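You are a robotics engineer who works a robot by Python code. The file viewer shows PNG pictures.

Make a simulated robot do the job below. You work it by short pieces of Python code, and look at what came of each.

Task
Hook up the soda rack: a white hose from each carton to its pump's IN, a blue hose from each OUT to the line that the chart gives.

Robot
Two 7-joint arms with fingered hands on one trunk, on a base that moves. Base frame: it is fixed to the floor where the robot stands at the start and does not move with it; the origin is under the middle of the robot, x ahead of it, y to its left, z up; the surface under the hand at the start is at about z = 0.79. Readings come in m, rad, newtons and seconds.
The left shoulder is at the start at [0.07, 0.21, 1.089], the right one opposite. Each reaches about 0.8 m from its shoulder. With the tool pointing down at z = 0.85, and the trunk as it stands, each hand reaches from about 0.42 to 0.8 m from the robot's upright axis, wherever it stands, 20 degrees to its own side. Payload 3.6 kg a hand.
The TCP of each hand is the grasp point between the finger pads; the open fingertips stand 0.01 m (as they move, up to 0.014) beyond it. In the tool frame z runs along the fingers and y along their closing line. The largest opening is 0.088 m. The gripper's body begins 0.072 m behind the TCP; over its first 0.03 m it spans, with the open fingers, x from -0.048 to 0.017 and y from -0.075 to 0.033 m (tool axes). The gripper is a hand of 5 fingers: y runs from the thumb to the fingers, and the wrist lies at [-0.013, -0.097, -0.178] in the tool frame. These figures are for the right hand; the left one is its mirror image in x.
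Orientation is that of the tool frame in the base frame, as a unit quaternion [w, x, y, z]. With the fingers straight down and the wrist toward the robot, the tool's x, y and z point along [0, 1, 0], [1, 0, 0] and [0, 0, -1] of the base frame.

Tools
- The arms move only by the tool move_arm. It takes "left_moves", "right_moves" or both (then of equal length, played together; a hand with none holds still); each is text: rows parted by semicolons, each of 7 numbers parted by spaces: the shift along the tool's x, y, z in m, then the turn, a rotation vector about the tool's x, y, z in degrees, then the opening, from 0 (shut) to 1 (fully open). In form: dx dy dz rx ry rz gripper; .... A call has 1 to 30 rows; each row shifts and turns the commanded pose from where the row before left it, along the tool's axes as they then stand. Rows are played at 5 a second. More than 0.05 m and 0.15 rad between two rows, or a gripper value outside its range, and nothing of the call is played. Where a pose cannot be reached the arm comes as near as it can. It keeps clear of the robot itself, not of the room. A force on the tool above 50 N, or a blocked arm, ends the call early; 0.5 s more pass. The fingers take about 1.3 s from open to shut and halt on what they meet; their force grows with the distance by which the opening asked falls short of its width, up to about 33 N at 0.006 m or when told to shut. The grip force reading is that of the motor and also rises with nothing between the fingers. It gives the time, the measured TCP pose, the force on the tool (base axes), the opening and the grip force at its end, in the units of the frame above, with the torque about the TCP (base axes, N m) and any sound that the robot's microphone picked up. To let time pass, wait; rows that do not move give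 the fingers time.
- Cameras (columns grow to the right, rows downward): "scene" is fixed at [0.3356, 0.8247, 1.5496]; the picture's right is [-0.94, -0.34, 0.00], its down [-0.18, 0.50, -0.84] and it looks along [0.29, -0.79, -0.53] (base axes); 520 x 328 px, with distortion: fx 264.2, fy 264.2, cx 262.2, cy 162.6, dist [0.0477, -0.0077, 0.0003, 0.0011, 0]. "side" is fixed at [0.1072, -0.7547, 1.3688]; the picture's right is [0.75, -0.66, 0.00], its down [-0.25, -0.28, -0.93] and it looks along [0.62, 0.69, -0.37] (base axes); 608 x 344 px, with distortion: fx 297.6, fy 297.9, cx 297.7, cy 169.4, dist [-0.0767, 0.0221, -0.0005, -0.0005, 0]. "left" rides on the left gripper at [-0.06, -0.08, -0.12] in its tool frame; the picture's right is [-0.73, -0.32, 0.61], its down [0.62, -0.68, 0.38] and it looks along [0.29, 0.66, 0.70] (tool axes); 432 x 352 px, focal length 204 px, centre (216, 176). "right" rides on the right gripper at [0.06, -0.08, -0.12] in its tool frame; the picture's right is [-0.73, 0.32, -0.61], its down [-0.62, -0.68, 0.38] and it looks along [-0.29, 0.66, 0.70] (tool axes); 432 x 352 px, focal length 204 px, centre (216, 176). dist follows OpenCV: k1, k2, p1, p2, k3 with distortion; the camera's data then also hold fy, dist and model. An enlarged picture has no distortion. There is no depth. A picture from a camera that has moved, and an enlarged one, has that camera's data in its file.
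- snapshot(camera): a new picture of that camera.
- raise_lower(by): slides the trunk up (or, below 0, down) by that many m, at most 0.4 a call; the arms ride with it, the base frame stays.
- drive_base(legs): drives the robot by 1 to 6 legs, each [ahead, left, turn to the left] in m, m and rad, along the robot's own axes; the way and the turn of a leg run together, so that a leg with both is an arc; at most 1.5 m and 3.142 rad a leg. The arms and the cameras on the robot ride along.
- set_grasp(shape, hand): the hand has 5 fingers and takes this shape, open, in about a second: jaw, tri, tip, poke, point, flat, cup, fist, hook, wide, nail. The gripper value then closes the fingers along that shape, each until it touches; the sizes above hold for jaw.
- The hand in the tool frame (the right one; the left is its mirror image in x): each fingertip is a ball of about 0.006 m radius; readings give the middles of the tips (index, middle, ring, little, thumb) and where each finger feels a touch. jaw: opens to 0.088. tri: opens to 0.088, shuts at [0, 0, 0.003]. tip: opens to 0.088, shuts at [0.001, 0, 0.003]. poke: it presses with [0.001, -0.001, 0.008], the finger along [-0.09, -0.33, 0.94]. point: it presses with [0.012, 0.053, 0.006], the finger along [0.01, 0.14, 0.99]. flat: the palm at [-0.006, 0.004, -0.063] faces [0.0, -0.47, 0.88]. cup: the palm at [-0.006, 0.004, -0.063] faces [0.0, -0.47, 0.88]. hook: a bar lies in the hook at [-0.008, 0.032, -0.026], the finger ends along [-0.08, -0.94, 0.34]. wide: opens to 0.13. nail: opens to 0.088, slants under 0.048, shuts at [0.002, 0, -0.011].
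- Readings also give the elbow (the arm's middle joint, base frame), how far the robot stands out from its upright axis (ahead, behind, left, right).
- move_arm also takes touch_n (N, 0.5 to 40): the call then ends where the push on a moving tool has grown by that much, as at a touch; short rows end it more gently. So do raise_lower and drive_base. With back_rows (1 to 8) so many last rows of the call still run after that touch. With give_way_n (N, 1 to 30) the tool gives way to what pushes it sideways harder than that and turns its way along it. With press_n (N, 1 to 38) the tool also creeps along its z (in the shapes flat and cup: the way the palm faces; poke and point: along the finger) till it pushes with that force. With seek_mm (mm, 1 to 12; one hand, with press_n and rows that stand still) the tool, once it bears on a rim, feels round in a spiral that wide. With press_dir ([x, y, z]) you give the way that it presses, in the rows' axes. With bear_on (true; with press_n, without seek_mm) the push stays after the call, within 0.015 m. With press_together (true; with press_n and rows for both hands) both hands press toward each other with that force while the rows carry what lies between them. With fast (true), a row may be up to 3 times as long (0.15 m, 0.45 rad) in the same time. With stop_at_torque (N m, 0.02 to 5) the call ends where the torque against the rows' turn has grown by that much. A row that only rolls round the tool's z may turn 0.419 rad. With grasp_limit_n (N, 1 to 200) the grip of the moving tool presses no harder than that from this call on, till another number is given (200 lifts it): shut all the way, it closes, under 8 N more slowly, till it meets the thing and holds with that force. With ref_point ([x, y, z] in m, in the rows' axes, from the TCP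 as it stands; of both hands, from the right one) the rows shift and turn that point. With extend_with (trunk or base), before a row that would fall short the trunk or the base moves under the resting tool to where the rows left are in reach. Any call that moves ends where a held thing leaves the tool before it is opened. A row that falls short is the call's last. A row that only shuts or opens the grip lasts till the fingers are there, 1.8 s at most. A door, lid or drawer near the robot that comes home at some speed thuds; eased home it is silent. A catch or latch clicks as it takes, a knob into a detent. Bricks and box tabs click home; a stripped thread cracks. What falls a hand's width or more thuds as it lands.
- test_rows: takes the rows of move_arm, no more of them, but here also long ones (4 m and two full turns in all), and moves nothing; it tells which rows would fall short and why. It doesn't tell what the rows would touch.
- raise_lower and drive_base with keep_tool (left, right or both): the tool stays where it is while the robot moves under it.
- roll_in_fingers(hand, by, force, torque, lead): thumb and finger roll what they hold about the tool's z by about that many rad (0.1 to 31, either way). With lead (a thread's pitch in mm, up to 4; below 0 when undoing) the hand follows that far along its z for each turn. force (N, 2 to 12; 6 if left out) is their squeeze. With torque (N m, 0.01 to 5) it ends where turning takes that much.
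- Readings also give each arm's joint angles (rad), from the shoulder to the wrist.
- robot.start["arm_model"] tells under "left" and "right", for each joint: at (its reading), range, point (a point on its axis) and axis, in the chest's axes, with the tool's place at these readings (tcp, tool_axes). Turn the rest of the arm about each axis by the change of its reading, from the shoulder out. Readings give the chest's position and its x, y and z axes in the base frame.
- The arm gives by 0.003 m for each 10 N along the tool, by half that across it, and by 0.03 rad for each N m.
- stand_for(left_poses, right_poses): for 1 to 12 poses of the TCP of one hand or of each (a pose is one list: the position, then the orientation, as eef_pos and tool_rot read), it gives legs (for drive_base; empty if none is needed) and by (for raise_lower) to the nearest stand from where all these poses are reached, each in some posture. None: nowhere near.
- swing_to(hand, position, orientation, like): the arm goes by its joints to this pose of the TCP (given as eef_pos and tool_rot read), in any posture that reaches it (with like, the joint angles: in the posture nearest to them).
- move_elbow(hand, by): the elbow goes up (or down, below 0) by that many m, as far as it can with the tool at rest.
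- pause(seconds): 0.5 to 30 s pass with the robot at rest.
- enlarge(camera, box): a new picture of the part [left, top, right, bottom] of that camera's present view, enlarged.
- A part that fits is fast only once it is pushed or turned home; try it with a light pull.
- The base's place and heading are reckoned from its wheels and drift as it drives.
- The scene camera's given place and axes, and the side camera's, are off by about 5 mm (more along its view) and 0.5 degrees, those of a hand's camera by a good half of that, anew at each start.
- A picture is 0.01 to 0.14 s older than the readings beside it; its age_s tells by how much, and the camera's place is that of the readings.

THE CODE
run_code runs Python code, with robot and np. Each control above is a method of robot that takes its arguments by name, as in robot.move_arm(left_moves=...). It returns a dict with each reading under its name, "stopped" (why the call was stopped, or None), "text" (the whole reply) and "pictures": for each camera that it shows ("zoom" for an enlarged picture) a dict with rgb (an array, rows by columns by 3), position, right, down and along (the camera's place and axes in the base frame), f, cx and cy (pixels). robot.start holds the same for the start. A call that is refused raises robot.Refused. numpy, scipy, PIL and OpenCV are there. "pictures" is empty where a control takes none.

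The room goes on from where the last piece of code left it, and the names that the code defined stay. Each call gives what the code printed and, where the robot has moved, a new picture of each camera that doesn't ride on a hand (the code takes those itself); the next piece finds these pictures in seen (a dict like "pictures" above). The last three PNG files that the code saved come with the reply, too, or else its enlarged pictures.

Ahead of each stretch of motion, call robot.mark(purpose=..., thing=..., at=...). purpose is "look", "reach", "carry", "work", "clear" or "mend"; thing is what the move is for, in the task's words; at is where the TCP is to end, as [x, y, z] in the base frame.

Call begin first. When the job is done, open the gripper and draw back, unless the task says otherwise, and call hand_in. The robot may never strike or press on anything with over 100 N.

Request:
begin()

```text
The code runs in /workdir/runs/start0.
time_s: 0.0
left_eef_pos: [0.4578, 0.1798, 1.2482]
left_tool_rot: [0.001, 0.707, 0.708, 0.0]
left_contact_force: [1.0, 0.8, 0.1]
left_wrist_torque: [0.01, -0.01, 0.0]
left_gripper_width: 0.0878
left_grip_force: 0.0
left_shape: jaw
left_fingertips: [[-0.0053, 0.0486, 0.0019], [0.0086, 0.05, 0.0036], [0.0228, 0.0502, 0.0006], [0.0364, 0.0478, -0.0156], [-0.0003, -0.0501, 0.0003]]
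left_joint angles: [-0.19, 2.532, 0.822, 1.669, 2.147, -1.292, 0.749]
left_elbow: [0.1385, 0.369, 1.3431]
right_eef_pos: [0.4892, -0.3038, 1.2487]
right_tool_rot: [0.0, 0.707, 0.707, 0.0]
right_contact_force: [0.1, -0.2, 0.1]
right_wrist_torque: [-0.01, 0.01, -0.03]
right_gripper_width: 0.0877
right_grip_force: 0.1
right_shape: jaw
right_fingertips: [[0.0046, 0.0496, 0.0021], [-0.0086, 0.0502, 0.0032], [-0.0229, 0.05, 0.0], [-0.0361, 0.0472, -0.016], [0.0, -0.0507, 0.001]]
right_joint angles: [-0.197, 2.368, 0.679, 1.496, 2.108, -1.312, 0.422]
right_elbow: [0.1391, -0.4139, 1.3084]
trunk travel left (down, up): [-0.625, 0.315]
robot x, y, heading: [0.0046, 0.0004, -0.005]
stands out: [0.553, 0.267, 0.447, 0.489]
chest position: [0.0021, -0.0011, 1.0891]
chest axes: [[1.0, 0.0, -0.0019], [0.0, 1.0, 0.0004], [0.0019, -0.0004, 1.0]]
at 0 s; pictures: scene, side
```

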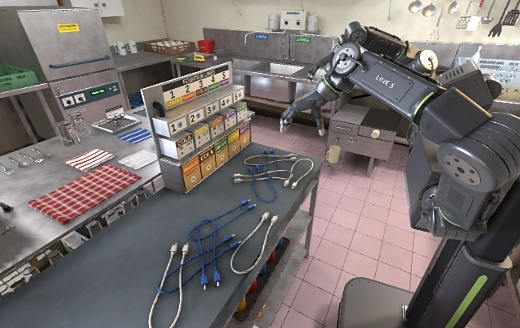

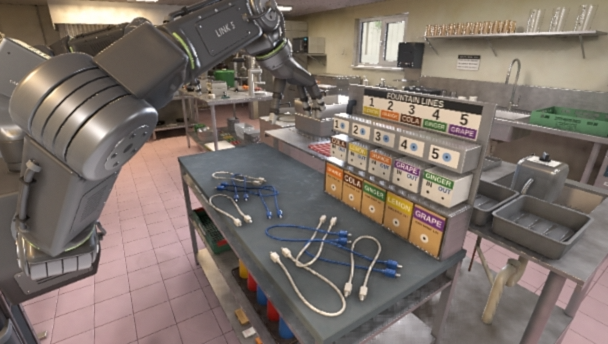

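```python
import json
print({k:(v if k not in('pictures','arm_model','text') else '...') for k,v in robot.start.items()})
print(robot.start['arm_model'])
from PIL import Image
def save(p,name,scale=1):
    im=Image.fromarray(p['rgb'].astype(np.uint8))
    if scale!=1: im=im.resize((int(im.width*scale),int(im.height*scale)),Image.LANCZOS)
    im.save(name)
r=robot.enlarge(camera='side',box=[310,75,490,265]); z1=r['pictures']['zoom']; save(z1,'z1.png'); print({k:v for k,v in z1.items() if k!='rgb'}, z1['rgb'].shape)
r=robot.snapshot(camera='left'); pl=r['pictures']['left']; save(pl,'l.png',2)
r=robot.snapshot(camera='right'); pr=r['pictures']['right']; save(pr,'r.png',2)
print({k:v for k,v in pr.items() if k!='rgb'})
```

```text
{'stopped': None, 'text': '...', 'time_s': 0.0, 'left_eef_pos': [0.4578, 0.1798, 1.2482], 'left_tool_rot': [0.001, 0.707, 0.708, 0.0], 'left_contact_force': [1.0, 0.8, 0.1], 'left_wrist_torque': [0.01, -0.01, 0.0], 'left_gripper_width': 0.0878, 'left_grip_force': 0.0, 'left_shape': 'jaw', 'left_fingertips': [[-0.0053, 0.0486, 0.0019], [0.0086, 0.05, 0.0036], [0.0228, 0.0502, 0.0006], [0.0364, 0.0478, -0.0156], [-0.0003, -0.0501, 0.0003]], 'left_joint angles': [-0.19, 2.532, 0.822, 1.669, 2.147, -1.292, 0.749], 'left_elbow': [0.1385, 0.369, 1.3431], 'right_eef_pos': [0.4892, -0.3038, 1.2487], 'right_tool_rot': [0.0, 0.707, 0.707, 0.0], 'right_contact_force': [0.1, -0.2, 0.1], 'right_wrist_torque': [-0.01, 0.01, -0.03], 'right_gripper_width': 0.0877, 'right_grip_force': 0.1, 'right_shape': 'jaw', 'right_fingertips': [[0.0046, 0.0496, 0.0021], [-0.0086, 0.0502, 0.0032], [-0.0229, 0.05, 0.0], [-0.0361, 0.0472, -0.016], [0.0, -0.0507, 0.001]], 'right_joint angles': [-0.197, 2.368, 0.679, 1.496, 2.108, -1.312, 0.422], 'right_elbow': [0.1391, -0.4139, 1.3084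], 'trunk travel left (down, up)': [-0.625, 0.315], 'robot x, y, heading': [0.0046, 0.0004, -0.005], 'stands out': [0.553, 0.267, 0.447, 0.489], 'chest position': [0.0021, -0.0011, 1.0891], 'chest axes': [[1.0, 0.0, -0.0019], [0.0, 1.0, 0.0004], [0.0019, -0.0004, 1.0]], 'pictures': '...', 'arm_model': '...'}
{'left': {'at': [-0.19094, 2.5316, 0.82275, 1.66801, 2.14693, -1.29067, 0.74892], 'range': [[-1.15192, 2.96706], [-0.40143, 2.56563], [-2.56563, 2.56563], [0.03491, 2.51327], [-2.86234, 2.86234], [-1.41372, 1.41372], [-3.00197, 3.00197]], 'point': [[0.0679, 0.1428, 0.0002], [0.0679, 0.2107, 0.0002], [0.0821, 0.2634, 0.0743], [0.1369, 0.369, 0.2554], [0.2114, 0.323, 0.2986], [0.3557, 0.1936, 0.3393], [0.3889, 0.1936, 0.2955]], 'axis': [[0.0, -1.0, 0.0004], [0.9822, -0.0001, -0.1879], [-0.154, -0.5732, -0.8048], [0.6467, 0.5574, -0.5207], [-0.7285, 0.6535, -0.2053], [-0.5417, -0.7331, -0.4113], [-0.6043, -0.0005, 0.7967]], 'slides': [False, False, False, False, False, False, False], 'tcp': [0.4531, 0.1811, 0.1618], 'tool_axes': [[-0.0011, 1.0, -0.0002], [1.0, 0.0011, 0.0031], [0.0031, -0.0002, -1.0]]}, 'right': {'at': [-0.19792, 2.36806, 0.67841, 1.49627, 2.10871, -1.31249, 0.42202], 'range': [[-1.15192, 2.96706], [-0.40143, 2.56563], [-2.56563, 2.56563], [0.03491, 2.51327], [-2.86234, 2.86234], [-1.41372, 1.41372], [-3.00197, 3.00197]], 'point': [[0.0679, -0.142, 0.0003], [0.0679, -0.2099, 0.0004], [0.0807, -0.2742, 0.065], [0.1354, -0.4111, 0.2238], [0.2175, -0.3954, 0.2743], [0.3872, -0.317, 0.3396], [0.4204, -0.3171, 0.2958]], 'axis': [[0.0, -1.0, 0.0004], [-0.9808, 0.0001, 0.1948], [0.1393, -0.6984, 0.702], [-0.5096, 0.5573, 0.6556], [0.8571, 0.3958, 0.3297], [0.3261, -0.9123, 0.2476], [0.6045, -0.0001, -0.7966]], 'slides': [False, False, False, False, False, False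, False], 'tcp': [0.4847, -0.3045, 0.1621], 'tool_axes': [[0.0002, 1.0, 0.0001], [1.0, -0.0002, 0.0034], [0.0034, 0.0001, -1.0]]}}
{'position': array([ 0.1072, -0.7547,  1.3688]), 'right': array([ 0.7488, -0.6628,  0.    ]), 'down': array([-0.2467, -0.2787, -0.9281]), 'along': array([ 0.6151,  0.695 , -0.3722]), 'f': 522.2, 'cx': 117.8, 'cy': 171.3, 'age_s': 0.107} (346, 608, 3)
{'position': array([ 0.4101, -0.2447,  1.3693]), 'right': array([ 0.3222, -0.7269,  0.6064]), 'down': array([-0.6818, -0.6226, -0.3841]), 'along': array([ 0.6567, -0.2897, -0.6962]), 'f': 203.6, 'cx': 216.0, 'cy': 176.0, 'age_s': 0.123}
at 0 s; pictures: z1.png, l.png, r.png
```

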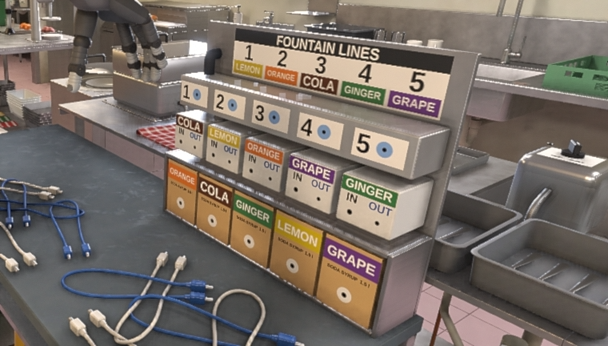

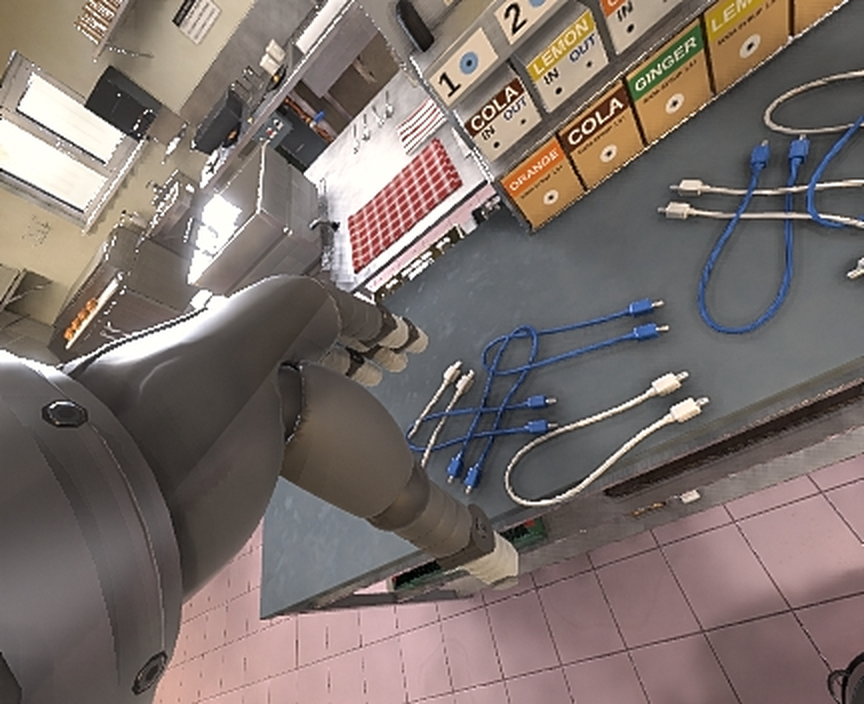

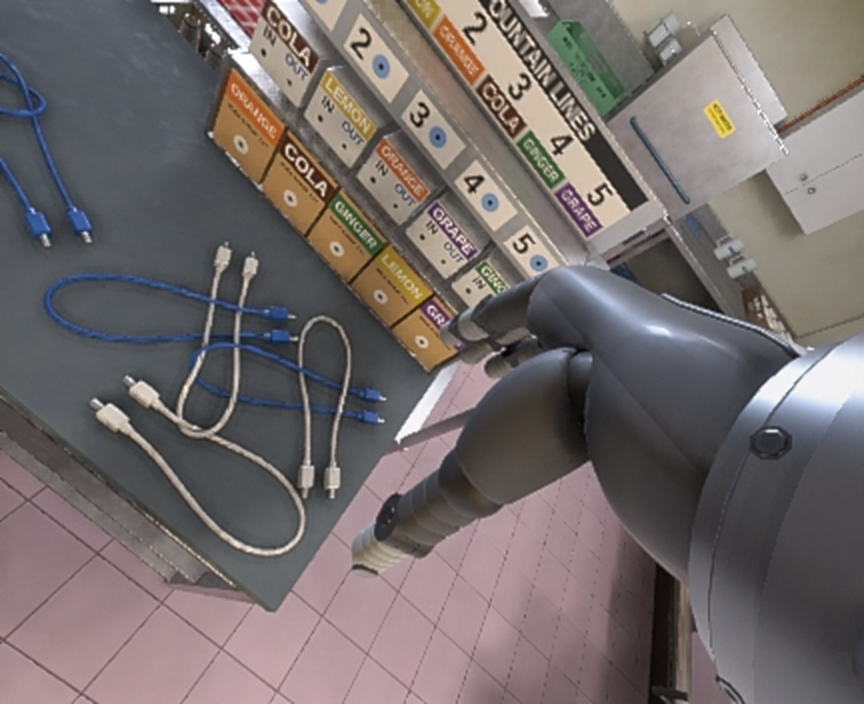

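```python
P={}
def enl(cam,box,name=None,scale=1):
    r=robot.enlarge(camera=cam,box=box); z=r['pictures']['zoom']
    if name: save(z,name+'.png',scale); P[name]=z
    return z
P['l0']=pl;P['r0']=pr;P['z1']=z1
for k in ('scene','side'): P[k]=robot.start['pictures'][k]
print({k:v for k,v in P['scene'].items() if k!='rgb'})
z=enl('scene',[135,195,295,328],'s_left',2);print(z['rgb'].shape)
z=enl('scene',[220,140,325,210],'s_right',2)
z=enl('scene',[135,50,265,200],'s_rack',2);print(z['rgb'].shape)
```

```text
{'position': array([0.3356, 0.8247, 1.5496]), 'right': array([-0.9387, -0.3448,  0.    ]), 'down': array([-0.1844,  0.502 , -0.845 ]), 'along': array([ 0.2913, -0.7932, -0.5348]), 'f': 264.2, 'cx': 262.2, 'cy': 162.6, 'fy': 264.2, 'dist': array([ 0.0477, -0.0077,  0.0003,  0.0011,  0.    ]), 'model': 'radial', 'age_s': 0.116}
(327, 520, 3)
(327, 520, 3)
at 0 s; pictures: s_left.png, s_right.png, s_rack.png
```

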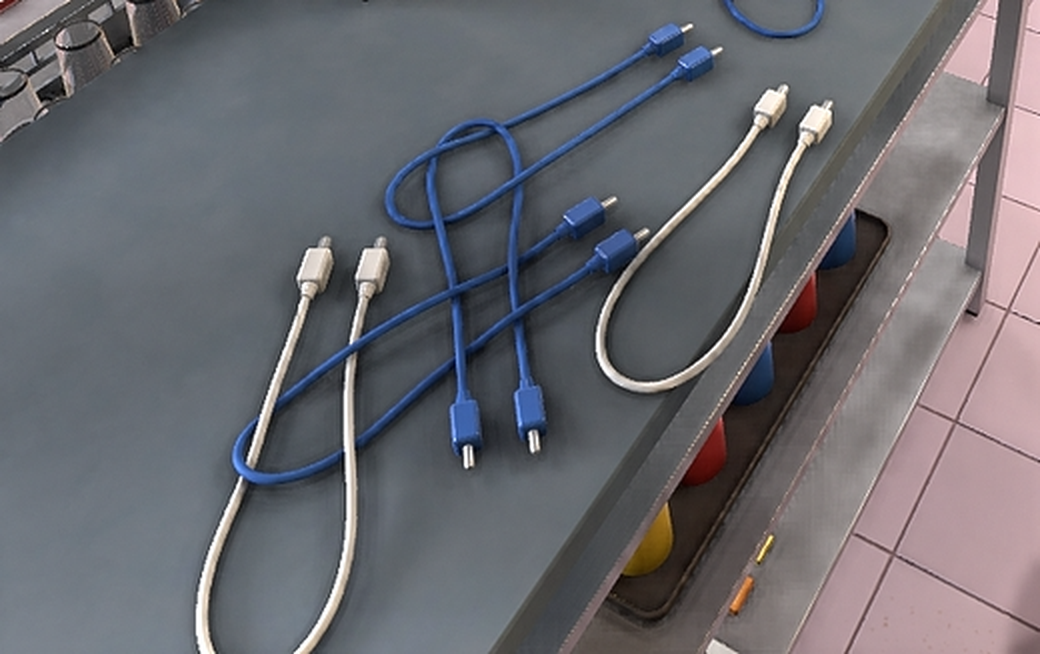

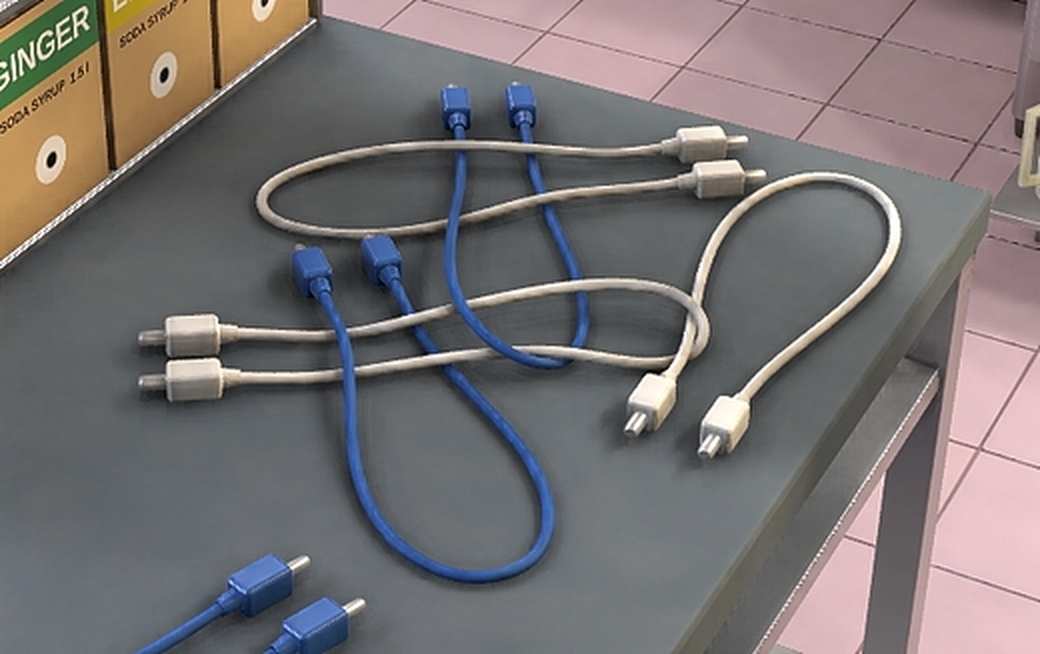

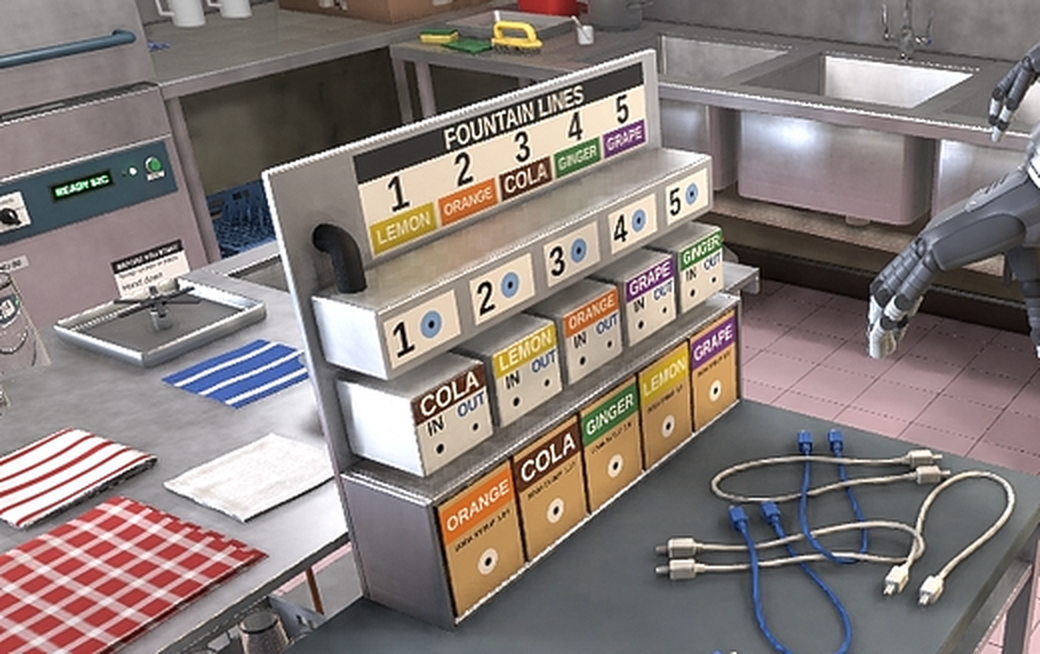

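```python
z=enl('side',[320,105,470,255],'d_rack',2);print(z['rgb'].shape,z['f'])
z=enl('scene',[165,85,255,185],'s_rack2',2);print(z['rgb'].shape,z['f'])
z=enl('right',[100,0,290,190],'r_rack',2);print(z['rgb'].shape,z['f'])
```

```text
(346, 608, 3) 666.2
(327, 520, 3) 867.3
(352, 432, 3) 377.2
at 0 s; pictures: d_rack.png, s_rack2.png, r_rack.png
```

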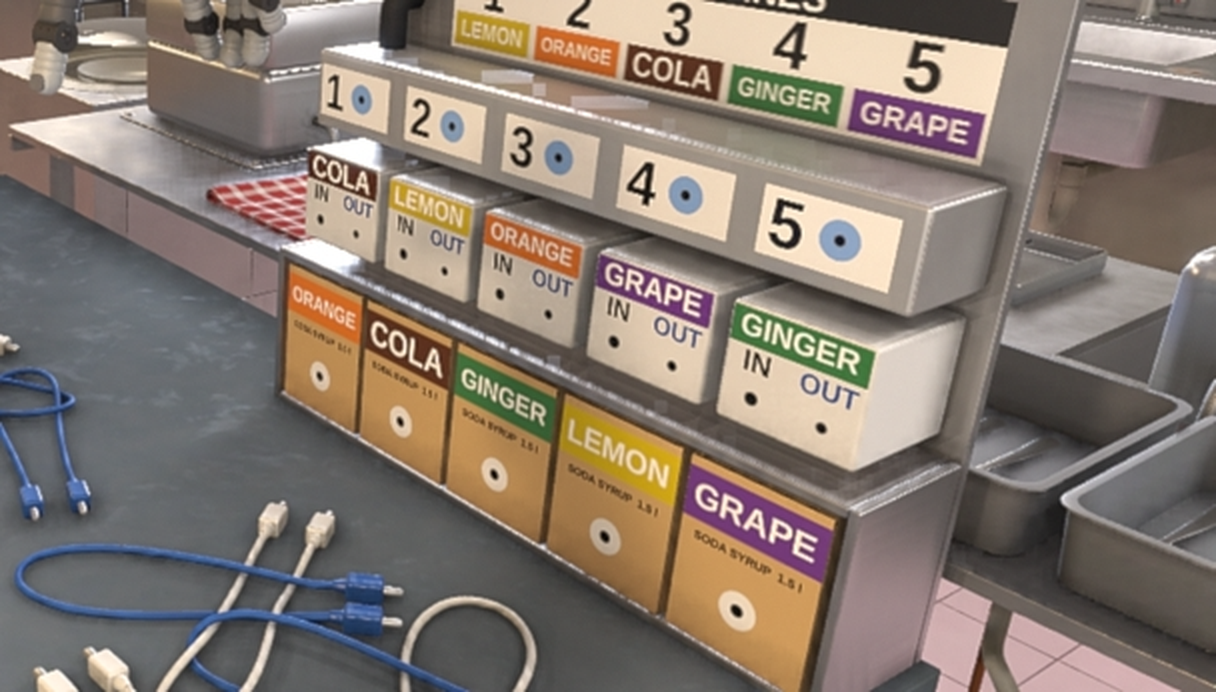

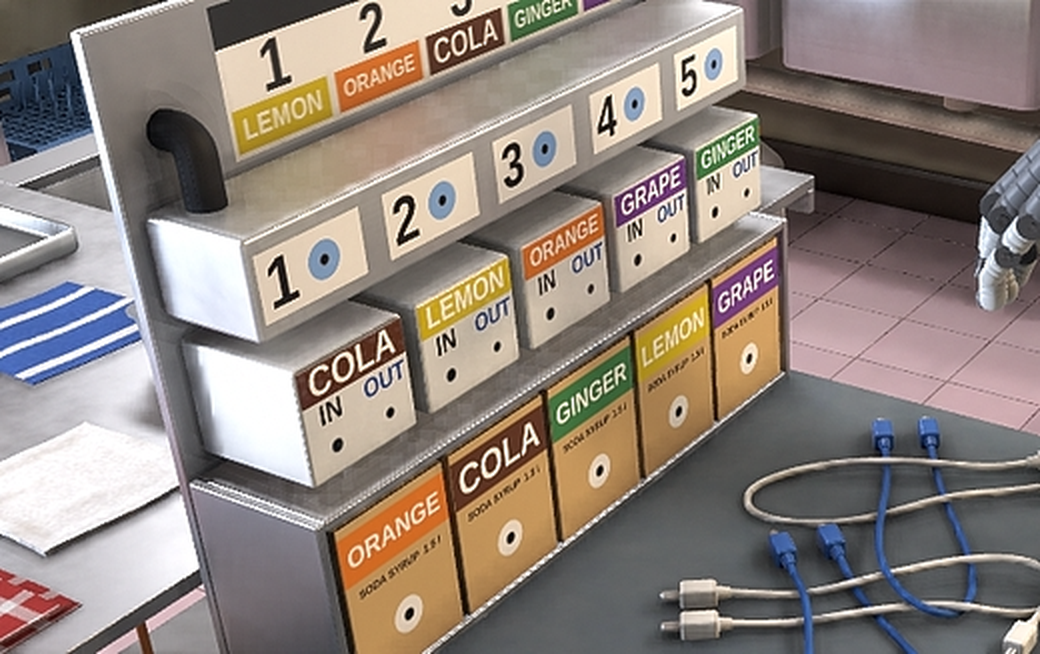

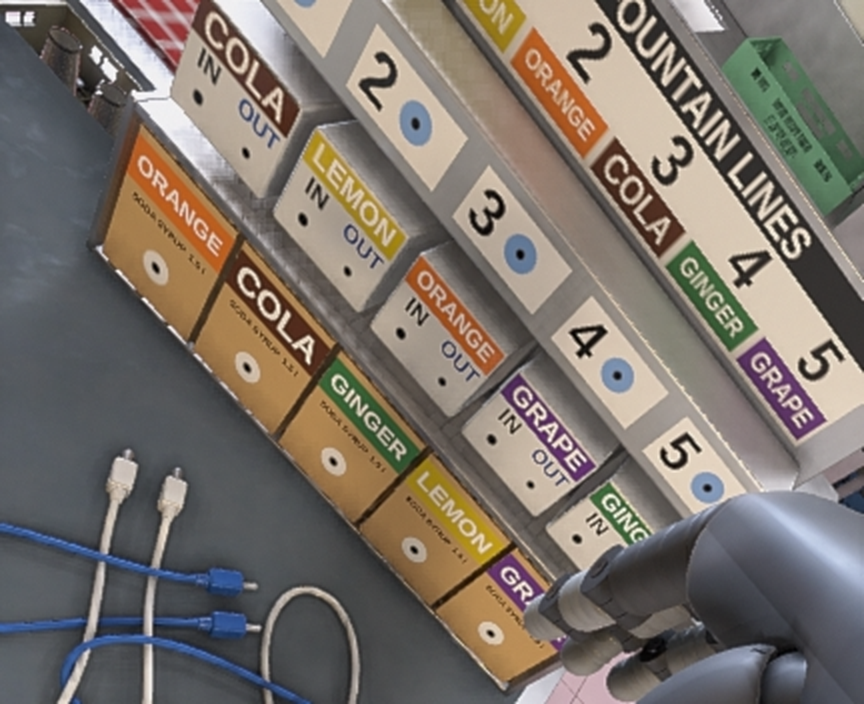

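```python
z=enl('side',[260,205,410,320],'d_right',2);print(z['rgb'].shape,z['f'])
z=enl('side',[200,160,300,230],'d_left',2);print(z['rgb'].shape,z['f'])
z=enl('right',[20,110,210,290],'r_hoses',2);print(z['rgb'].shape,z['f'])
```

```text
(346, 608, 3) 861.4
(346, 608, 3) 1454.3
(352, 432, 3) 398.2
at 0 s; pictures: d_right.png, d_left.png, r_hoses.png
```

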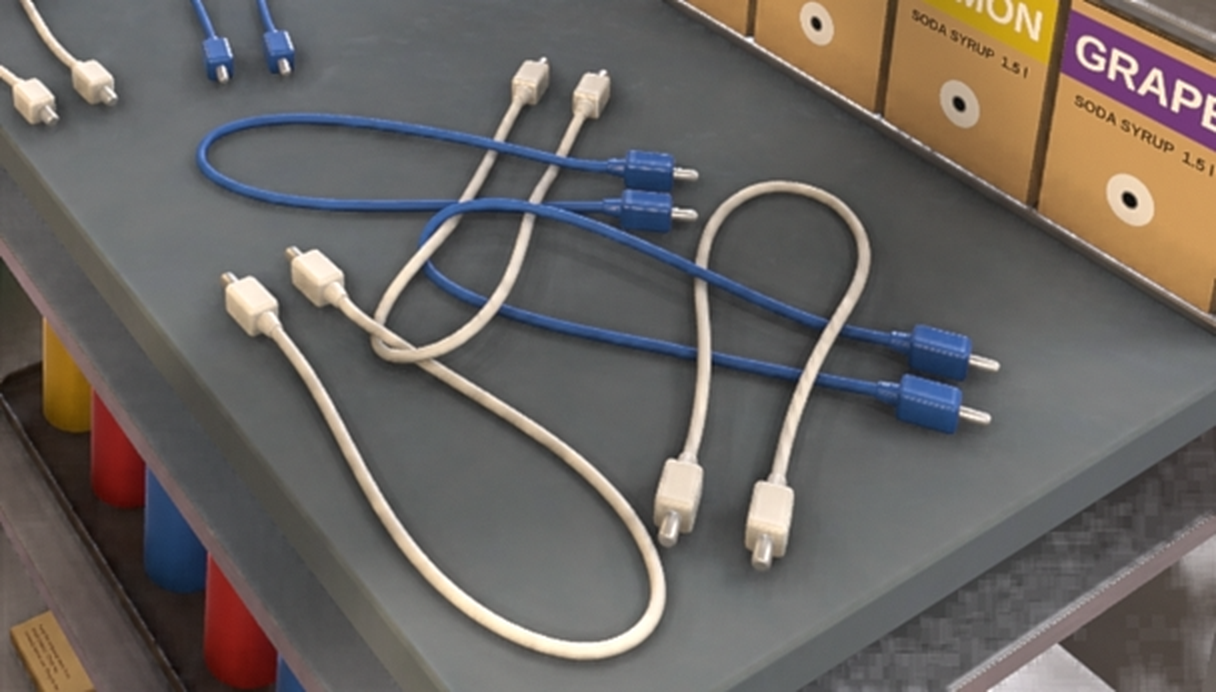

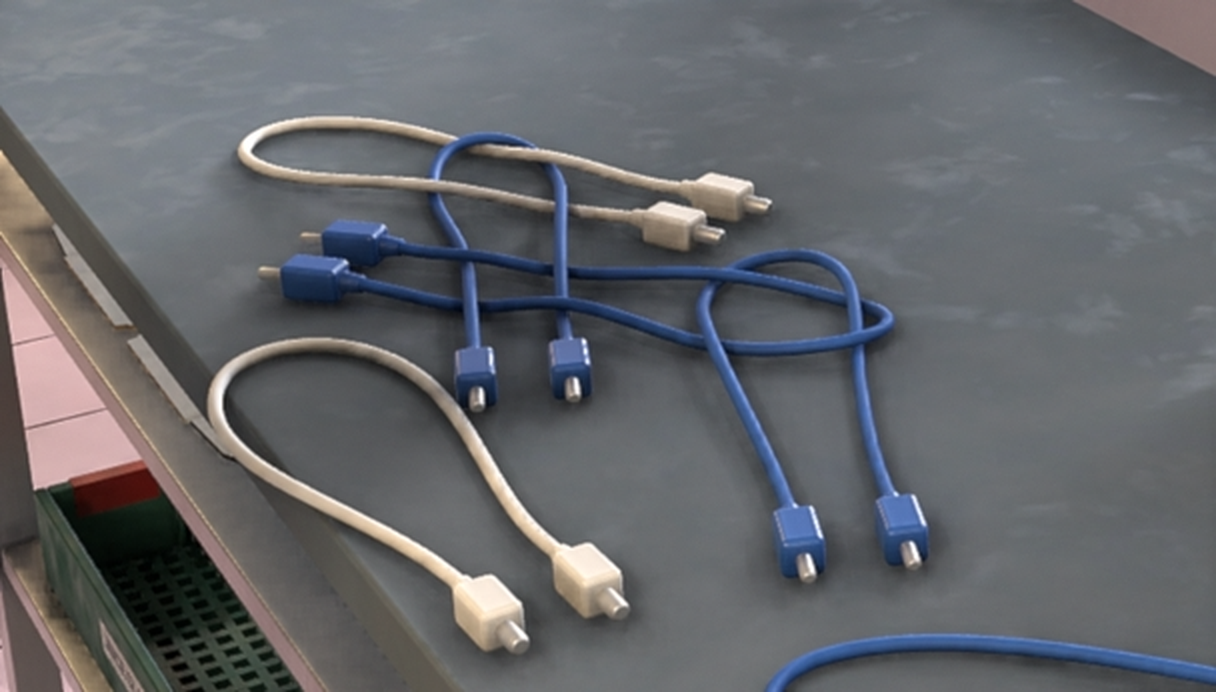

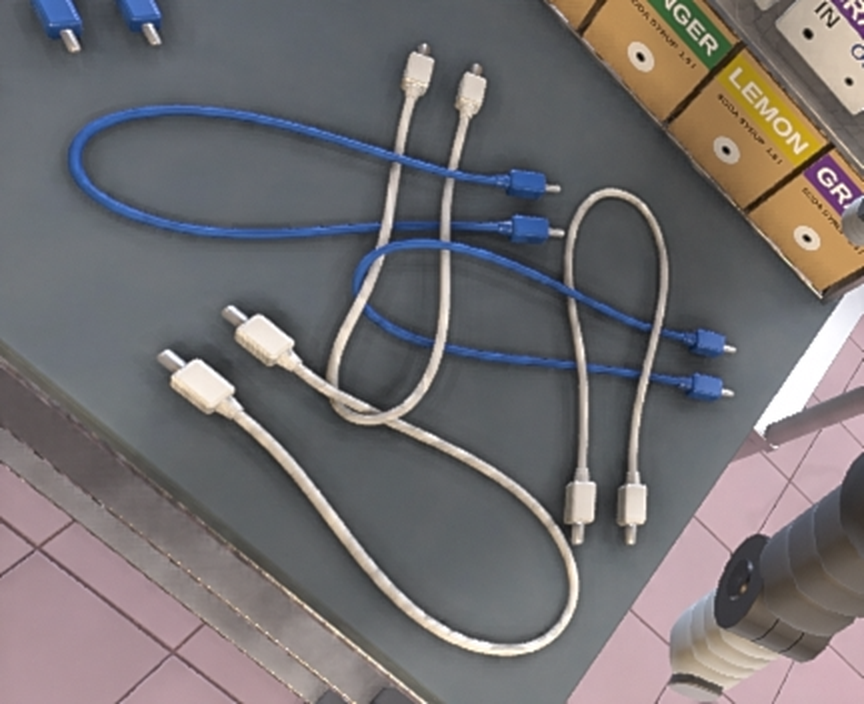

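```python
import cv2
from scipy.optimize import least_squares
from scipy.spatial.transform import Rotation as Rot
np.set_printoptions(precision=4,suppress=True,linewidth=160)
def ray(p,u,v):
    x=(u-p['cx'])/p['f']; y=(v-p['cy'])/p.get('fy',p['f'])
    if 'dist' in p and p['dist'] is not None:
        pt=cv2.undistortPoints(np.array([[[x,y]]],float),np.eye(3),np.array(p['dist'],float))[0,0]; x,y=pt
    d=np.array(p['along'])+x*np.array(p['right'])+y*np.array(p['down'])
    return np.array(p['position'],float),d/np.linalg.norm(d)
def proj(p,X):
    d=np.array(X,float)-p['position']; z=d@p['along']; x=d@p['right']/z; y=d@p['down']/z
    if 'dist' in p and p['dist'] is not None:
        k1,k2,p1,p2,k3=p['dist']; r2=x*x+y*y; s=1+k1*r2+k2*r2*r2+k3*r2**3
        x,y=x*s+2*p1*x*y+p2*(r2+2*x*x), y*s+p1*(r2+2*y*y)+2*p2*x*y
    return np.array([p['cx']+p['f']*x,p['cy']+p.get('fy',p['f'])*y]).T
def tri(rs):
    A=np.zeros((3,3));b=np.zeros(3)
    for o,d in rs:
        M=np.eye(3)-np.outer(d,d);A+=M;b+=M@o
    X=np.linalg.solve(A,b)
    return X,[np.linalg.norm(np.cross(X-o,d)) for o,d in rs]
def onz(p,u,v,z):
    o,d=ray(p,u,v); return o+d*(z-o[2])/d[2]
def dot(p,u,v,r=4):
    g=p['rgb'].astype(float).mean(2)
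    for it in range(3):
        ui,vi=int(round(u)),int(round(v))
        w=g[vi-r:vi+r+1,ui-r:ui+r+1]
        lo=w.min(); hi=np.percentile(w,70)
        m=np.clip((lo+hi)/2+0.15*(hi-lo)-w,0,None)
        yy,xx=np.mgrid[vi-r:vi+r+1,ui-r:ui+r+1]
        m*=((yy-v)**2+(xx-u)**2<=(r+.5)**2)
        u,v=(m*xx).sum()/m.sum(),(m*yy).sum()/m.sum()
    return u,v
names=['C1','C2','C3','C4','C5','I1','O1','I2','O2','I3','O3','I4','O4','I5','O5','L1','L2','L3','L4','L5']
obs={}
obs['d_rack']=dict(zip(names,[(320,376),(401,421),(494,474),(604,537),(736,611),(320,218),(356,234),(403,253),(445,271),(500,294),(548,314),(613,341),(672,366),(751,398),(821,428),(362,100),(452,126),(558,157),(685,195),(840,240)]))
obs['s_rack2']=dict(zip(names,[(408,613),(510,537),(599,470),(678,411),(749,358),(337,444),(390,412),(451,375),(497,347),(550,314),(590,289),(637,259),(673,238),(715,212),(747,192),(324,259),(442,200),(544,148),(634,104),(713,64)]))
obs['r_rack']=dict(zip(names,[(155,268),(247,367),(334,461),(414,549),(490,633),(198,98),(246,153),(303,219),(347,271),(401,333),(442,381),(492,439),(530,484),(577,539),None,None,(415,123),(520,255),(617,375),(707,488)]))
z=enl('left',[215,0,432,130],'l_rack',2)
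O={}
for k in obs:
    O[k]={n:dot(P[k],uv[0]/2-.25,uv[1]/2-.25) for n,uv in obs[k].items() if uv}
for n in names:
    X,e=tri([ray(P[k],*O[k][n]) for k in O if n in O[k]])
    print(n,X,np.round(e,4))
```

```text
C1 [0.9801 0.0029 0.834 ] [0.0055 0.003  0.0081]
C2 [ 0.9627 -0.1079  0.8336] [0.0049 0.0032 0.0075]
C3 [ 0.9456 -0.2187  0.8332] [0.0043 0.0033 0.007 ]
C4 [ 0.9285 -0.3295  0.8328] [0.0038 0.0035 0.0067]
C5 [ 0.9114 -0.4405  0.8322] [0.0032 0.0037 0.0063]
I1 [0.9959 0.0247 0.9808] [0.005  0.0026 0.0074]
O1 [ 0.9881 -0.0246  0.9808] [0.0047 0.0027 0.0072]
I2 [ 0.9784 -0.086   0.9807] [0.0044 0.0028 0.0068]
O2 [ 0.9708 -0.1353  0.9805] [0.0041 0.0028 0.0066]
I3 [ 0.9611 -0.1966  0.9804] [0.0038 0.0029 0.0064]
O3 [ 0.9535 -0.246   0.9803] [0.0035 0.003  0.0061]
I4 [ 0.944  -0.3071  0.98  ] [0.0032 0.003  0.0058]
O4 [ 0.9362 -0.3567  0.98  ] [0.003  0.0031 0.0056]
I5 [ 0.9269 -0.4178  0.9796] [0.0026 0.0033 0.0054]
O5 [ 0.9171 -0.4692  0.9778] [0.0004 0.0004]
L1 [ 1.004  -0.0087  1.0941] [0.0011 0.0011]
L2 [ 0.9876 -0.1186  1.0972] [0.0037 0.0024 0.006 ]
L3 [ 0.9703 -0.229   1.0969] [0.0031 0.0025 0.0054]
L4 [ 0.9531 -0.3395  1.0966] [0.0025 0.0028 0.005 ]
L5 [ 0.9359 -0.45    1.0963] [0.0021 0.003  0.0046]
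at 0 s; pictures: l_rack.png
```

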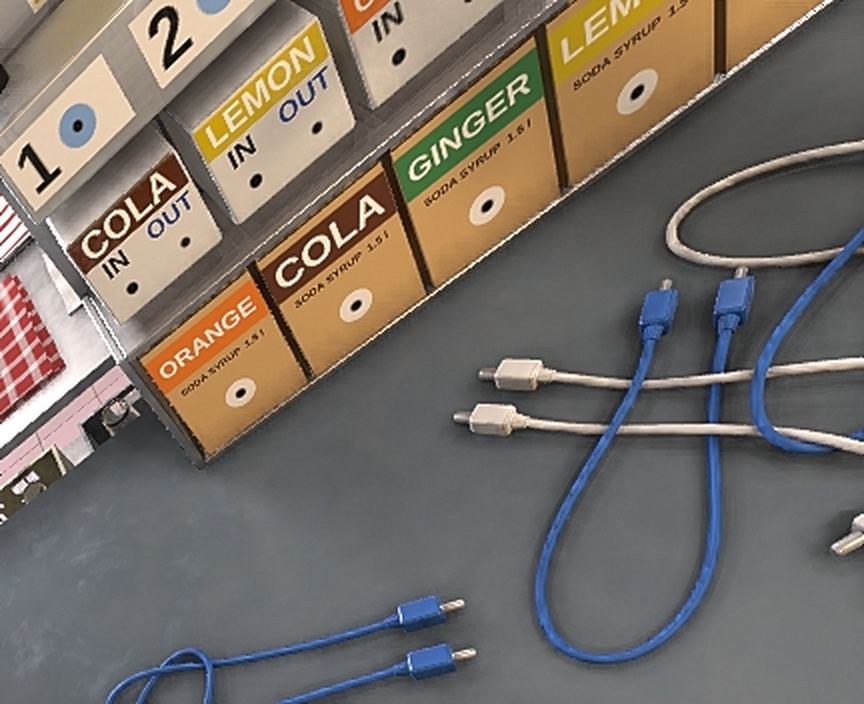

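```python
obs['l_rack']=dict(C1=(240,392),C2=(356,305),C3=(487,206),C4=(637,92),I1=(132,288),O1=(185,242),I2=(256,181),O2=(317,128),I3=(399,57),L1=(77,126))
O['l_rack']={n:dot(P['l_rack'],uv[0]/2-.25,uv[1]/2-.25) for n,uv in obs['l_rack'].items()}
z=enl('right',[35,178,107,226],'r_w1',2);print(z['f'])
z=enl('left',[315,175,372,222],'l_w1',2);print(z['f'])
z=enl('left',[300,135,357,182],'l_b1',2);print(z['f'])
```

```text
1221.7
1524.9
1524.9
at 0 s; pictures: r_w1.png, l_w1.png, l_b1.png
```

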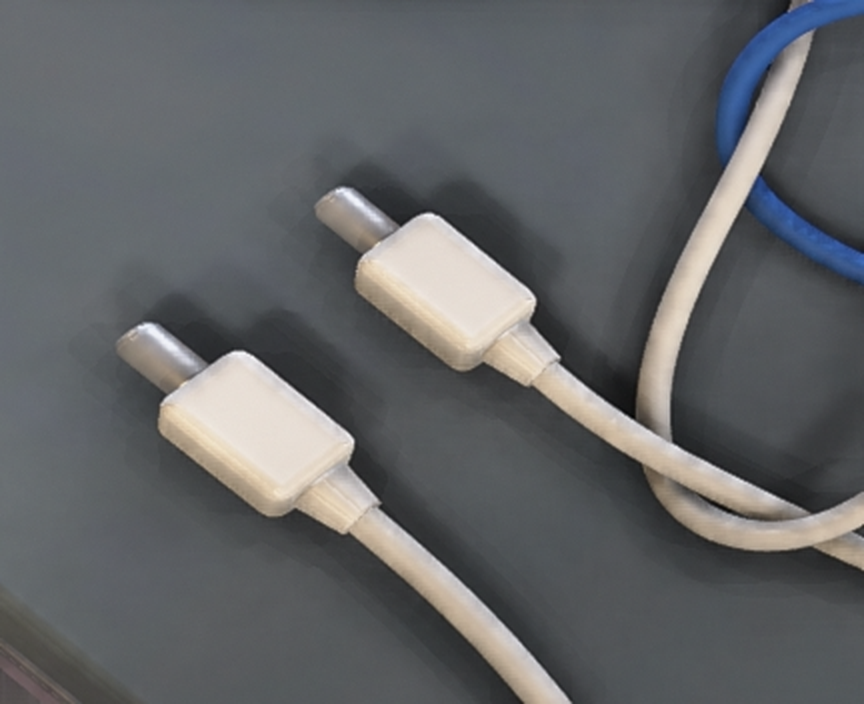

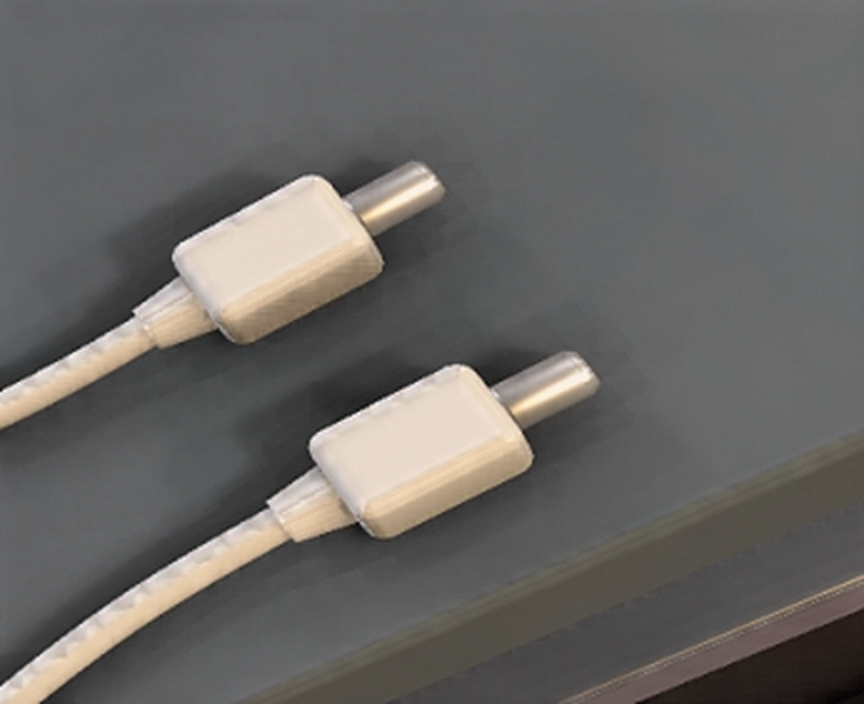

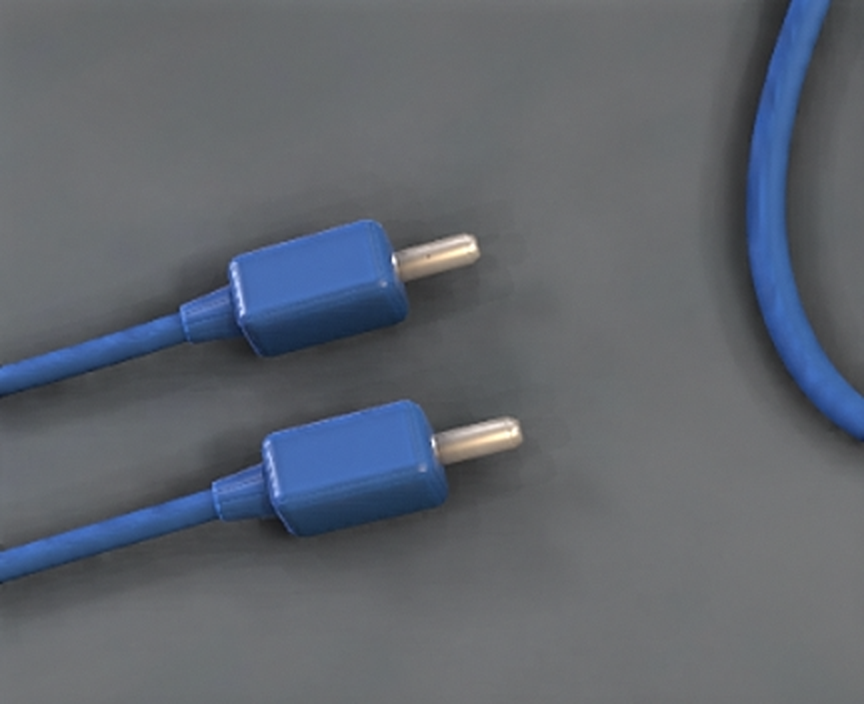

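```python
import time
tips={}
tips['s_left']=dict(WA1=(326,241),WA2=(381,241),BA1=(613,201),BA2=(645,233),BB1=(469,465),BB2=(535,449),BC1=(690,28),BC2=(719,51),WB1=(785,88),WB2=(829,103))
tips['d_left']=dict(WA1=(768,206),WA2=(721,236),BA1=(573,394),BA2=(478,404),BB1=(302,238),BB2=(261,273),BC1=(912,561),BC2=(809,574),WB1=(621,611),WB2=(518,644))
tips['s_right']=dict(WC1=(139,383),WC2=(139,339),WD1=(747,143),WD2=(765,177),WE1=(632,431),WE2=(707,453),BC1=(307,561),BC2=(363,604),BD1=(300,246),BD2=(368,238),BE1=(452,86),BE2=(516,85))
tips['d_right']=dict(WC1=(544,61),WC2=(604,73),WD1=(668,539),WD2=(761,563),WE1=(291,251),WE2=(227,277),BD1=(696,175),BD2=(695,215),BE1=(997,366),BE2=(988,419),BC1=(286,71),BC2=(224,77),WB1=(112,99),WB2=(51,119))
tips['r_hoses']=dict(WC1=(425,46),WC2=(476,66),WD1=(578,541),WD2=(630,541),BD1=(560,188),BD2=(563,234),BE1=(735,349),BE2=(733,393),BC1=(155,41),BC2=(74,48))
tips['r_w1']=dict(WE1=(329,198),WE2=(131,334))
tips['l_w1']=dict(WB1=(433,177),WB2=(588,368))
tips['l_b1']=dict(BC1=(477,247),BC2=(519,430))
tips['l_rack']=dict(WC1=(455,418),WC2=(481,375),BD1=(669,281),BD2=(742,269),WE1=(836,549))
OO={k:dict(v) for k,v in O.items()}
for k,v in tips.items():
    OO.setdefault(k,{}).update({n:(uv[0]/2-.25,uv[1]/2-.25) for n,uv in v.items()})
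camof={'s':0,'d':1,'l':2,'r':3}
def corr(p,c):
    q=dict(p); R=Rot.from_rotvec(c[3:6]).as_matrix()
    q['position']=np.array(p['position'])+c[:3]
    for a in('right','down','along'): q[a]=R@np.array(p[a])
    return q
pn=sorted({n for k in OO for n in OO[k] if len(n)==3})
def sock(g):
    x0,y0,th,pitch,zc,zp,zl,dp,dl,si,so,sl=g
    n=np.array([np.cos(th),np.sin(th),0]); l=np.array([-np.sin(th),np.cos(th),0]); S={}
    for i in range(5):
        b=np.array([x0,y0,0])+l*pitch*(2-i)
        S['C%d'%(i+1)]=b+[0,0,zc]
        S['I%d'%(i+1)]=b+[0,0,zp]+n*dp+l*si
        S['O%d'%(i+1)]=b+[0,0,zp]+n*dp+l*so
        S['L%d'%(i+1)]=b+[0,0,zl]+n*dl+l*sl
    return S
g0=[0.9456,-0.2187,-0.155,0.112,0.833,0.98,1.097,0.012,0.026,0.025,-0.025,-0.006]
X0=np.array([tri([ray(P[k],*OO[k][n]) for k in OO if n in OO[k]])[0][:2] for n in pn])
def res(x):
    C=x[:24].reshape(4,6); S=sock(x[24:36]); zt=x[36:38]; T=x[38:].reshape(-1,2)
    for n,t in zip(pn,T): S[n]=np.r_[t,zt[int(n[0]=='B')]]
    r=[]
    for k in OO:
        q=corr(P[k],C[camof[k[0]]])
        for n,uv in OO[k].items(): r+=list((proj(q,S[n])-uv)/(0.3 if len(n)==2 else 1.0))
    for i in range(4):
        s=1 if i<2 else .55
        r+=list(C[i,:3]/(0.004*s))+list(C[i,3:]/(0.006*s))
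    return np.array(r)
sol=least_squares(res,np.r_[np.zeros(24),g0,0.8,0.8,X0.ravel()],loss='soft_l1')
x=sol.x; CC=x[:24].reshape(4,6); print(CC); G=x[24:36]; print(G,x[36:38]); print(np.sqrt(np.mean(sol.fun**2)),np.abs(sol.fun).max())
TIP=dict(zip(pn,x[38:].reshape(-1,2))); print(TIP)
def cal(k): return corr(P[k],CC[camof[k[0]]])
def ortho(p,z,xr,yr,res_=0.001):
    xs=np.arange(xr[1],xr[0],-res_); ys=np.arange(yr[1],yr[0],-res_)
    Xg,Yg=np.meshgrid(xs,ys,indexing='ij'); W=np.stack([Xg,Yg,np.full_like(Xg,z)],-1).reshape(-1,3)
    uv=proj(p,W).reshape(len(xs),len(ys),2).astype(np.float32)
    return cv2.remap(p['rgb'].astype(np.uint8),uv[...,0],uv[...,1],cv2.INTER_CUBIC)
def grid(im,xr,yr,res_,step=0.1):
    im=im.copy()
    for xx in np.arange(np.ceil(xr[0]/step)*step,xr[1],step):
        v=int((xr[1]-xx)/res_); cv2.line(im,(0,v),(im.shape[1],v),(255,255,0),1); cv2.putText(im,'%.2f'%xx,(2,v-2),0,0.4,(255,255,0))
    for yy in np.arange(np.ceil(yr[0]/step)*step,yr[1],step):
        u=int((yr[1]-yy)/res_); cv2.line(im,(u,0),(u,im.shape[0]),(255,255,0),1); cv2.putText(im,'%.2f'%yy,(u+2,12),0,0.4,(255,255,0))
    return im
xr=(0.3,1.05);yr=(-0.65,0.8)
a=ortho(cal('scene'),0.795,xr,yr)
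for k in('s_left','s_right'):
    b=ortho(cal(k),0.795,xr,yr); m=cv2.erode((b.sum(2)>0).astype(np.uint8),np.ones((7,7)))>0; a[m]=b[m]
Image.fromarray(grid(a,xr,yr,0.001)).save('top.png')
```

```text
[[ 0.0028  0.0013 -0.0005 -0.0037  0.0018  0.0031]
 [ 0.0023 -0.0019 -0.0022  0.003  -0.006   0.0031]
 [ 0.0006 -0.0013  0.0007  0.0049  0.0008 -0.0057]
 [-0.0036  0.0015  0.0001 -0.0095  0.0025  0.0032]]
[ 0.9469 -0.2184 -0.1509  0.1123  0.8349  0.9813  1.0977  0.0129  0.0277  0.0253 -0.0249 -0.0047] [0.795  0.7951]
1.629484910509761 17.958157404546668
{'BA1': array([0.6765, 0.2116]), 'BA2': array([0.6417, 0.2305]), 'BB1': array([0.6665, 0.4341]), 'BB2': array([0.6337, 0.4107]), 'BC1': array([0.6985, 0.0075]), 'BC2': array([0.6634, 0.0264]), 'BD1': array([ 0.8062, -0.2406]), 'BD2': array([ 0.7748, -0.2647]), 'BE1': array([ 0.789 , -0.4425]), 'BE2': array([ 0.7523, -0.4592]), 'WA1': array([0.8542, 0.3183]), 'WA2': array([0.8169, 0.3044]), 'WB1': array([0.5968, 0.0524]), 'WB2': array([0.5568, 0.0571]), 'WC1': array([ 0.8338, -0.0918]), 'WC2': array([ 0.8511, -0.1276]), 'WD1': array([ 0.5828, -0.4073]), 'WD2': array([ 0.6006, -0.4418]), 'WE1': array([ 0.5846, -0.1417]), 'WE2': array([ 0.5449, -0.1368])}
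at 0 s; pictures: top.png
```

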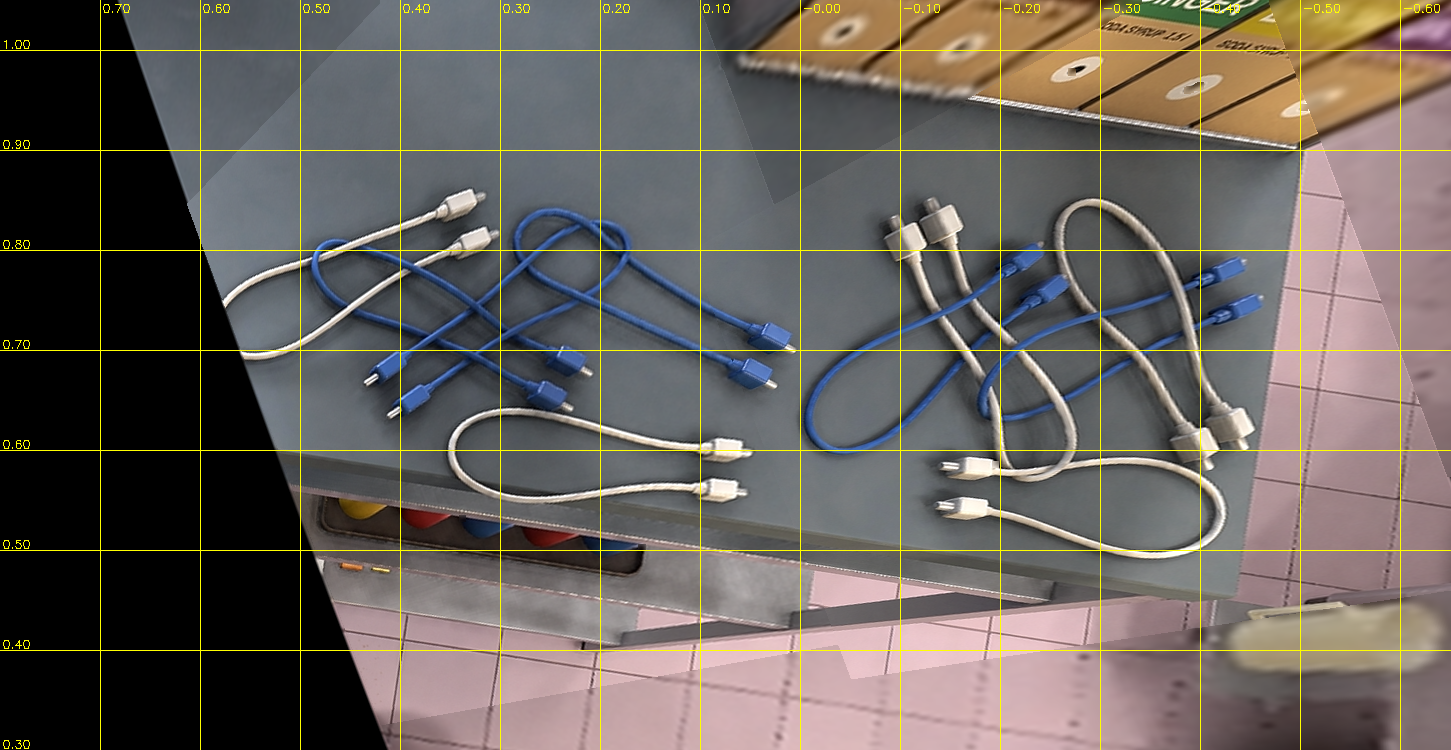

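```python
OO['s_right']['WD1'],OO['s_right']['WD2']=OO['s_right']['WD2'],OO['s_right']['WD1']
sol=least_squares(res,x,loss='soft_l1')
x=sol.x; CC=x[:24].reshape(4,6); print(CC); G=x[24:36]; print(G,x[36:38]); print(np.sqrt(np.mean(sol.fun**2)),np.abs(sol.fun).max())
TIP=dict(zip(pn,x[38:].reshape(-1,2)))
i=0
for k in OO:
    for n in OO[k]:
        if np.abs(sol.fun[i:i+2]).max()>1.5: print(k,n,sol.fun[i:i+2])
        i+=2
print({k:v.round(4).tolist() for k,v in TIP.items()})
z=enl('right',[88,135,172,222],'r_x',2)
z=enl('left',[195,155,285,250],'l_x',2)
z=enl('scene',[160,212,247,300],'s_x',2)
```

```text
[[ 0.0029  0.0012 -0.0006 -0.0038  0.0019  0.0035]
 [ 0.002  -0.002  -0.0021  0.0027 -0.0062  0.0029]
 [ 0.0006 -0.0013  0.0007  0.0048  0.0008 -0.0053]
 [-0.0035  0.0016  0.0001 -0.0098  0.0024  0.0032]]
[ 0.9473 -0.2185 -0.1504  0.1124  0.8347  0.9812  1.0976  0.0129  0.0277  0.0253 -0.0248 -0.0046] [0.7948 0.7949]
0.48642210539234354 2.981007296284789
{'BA1': [0.6767, 0.2115], 'BA2': [0.6419, 0.2305], 'BB1': [0.6666, 0.434], 'BB2': [0.6338, 0.4106], 'BC1': [0.6988, 0.0075], 'BC2': [0.6636, 0.0264], 'BD1': [0.8066, -0.2407], 'BD2': [0.7752, -0.2648], 'BE1': [0.7894, -0.4426], 'BE2': [0.7526, -0.4594], 'WA1': [0.8544, 0.3183], 'WA2': [0.8171, 0.3044], 'WB1': [0.597, 0.0524], 'WB2': [0.557, 0.057], 'WC1': [0.8341, -0.0918], 'WC2': [0.8515, -0.1277], 'WD1': [0.5817, -0.4074], 'WD2': [0.6012, -0.442], 'WE1': [0.5848, -0.1417], 'WE2': [0.5451, -0.1369]}
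at 0 s; pictures: r_x.png, l_x.png, s_x.png
```

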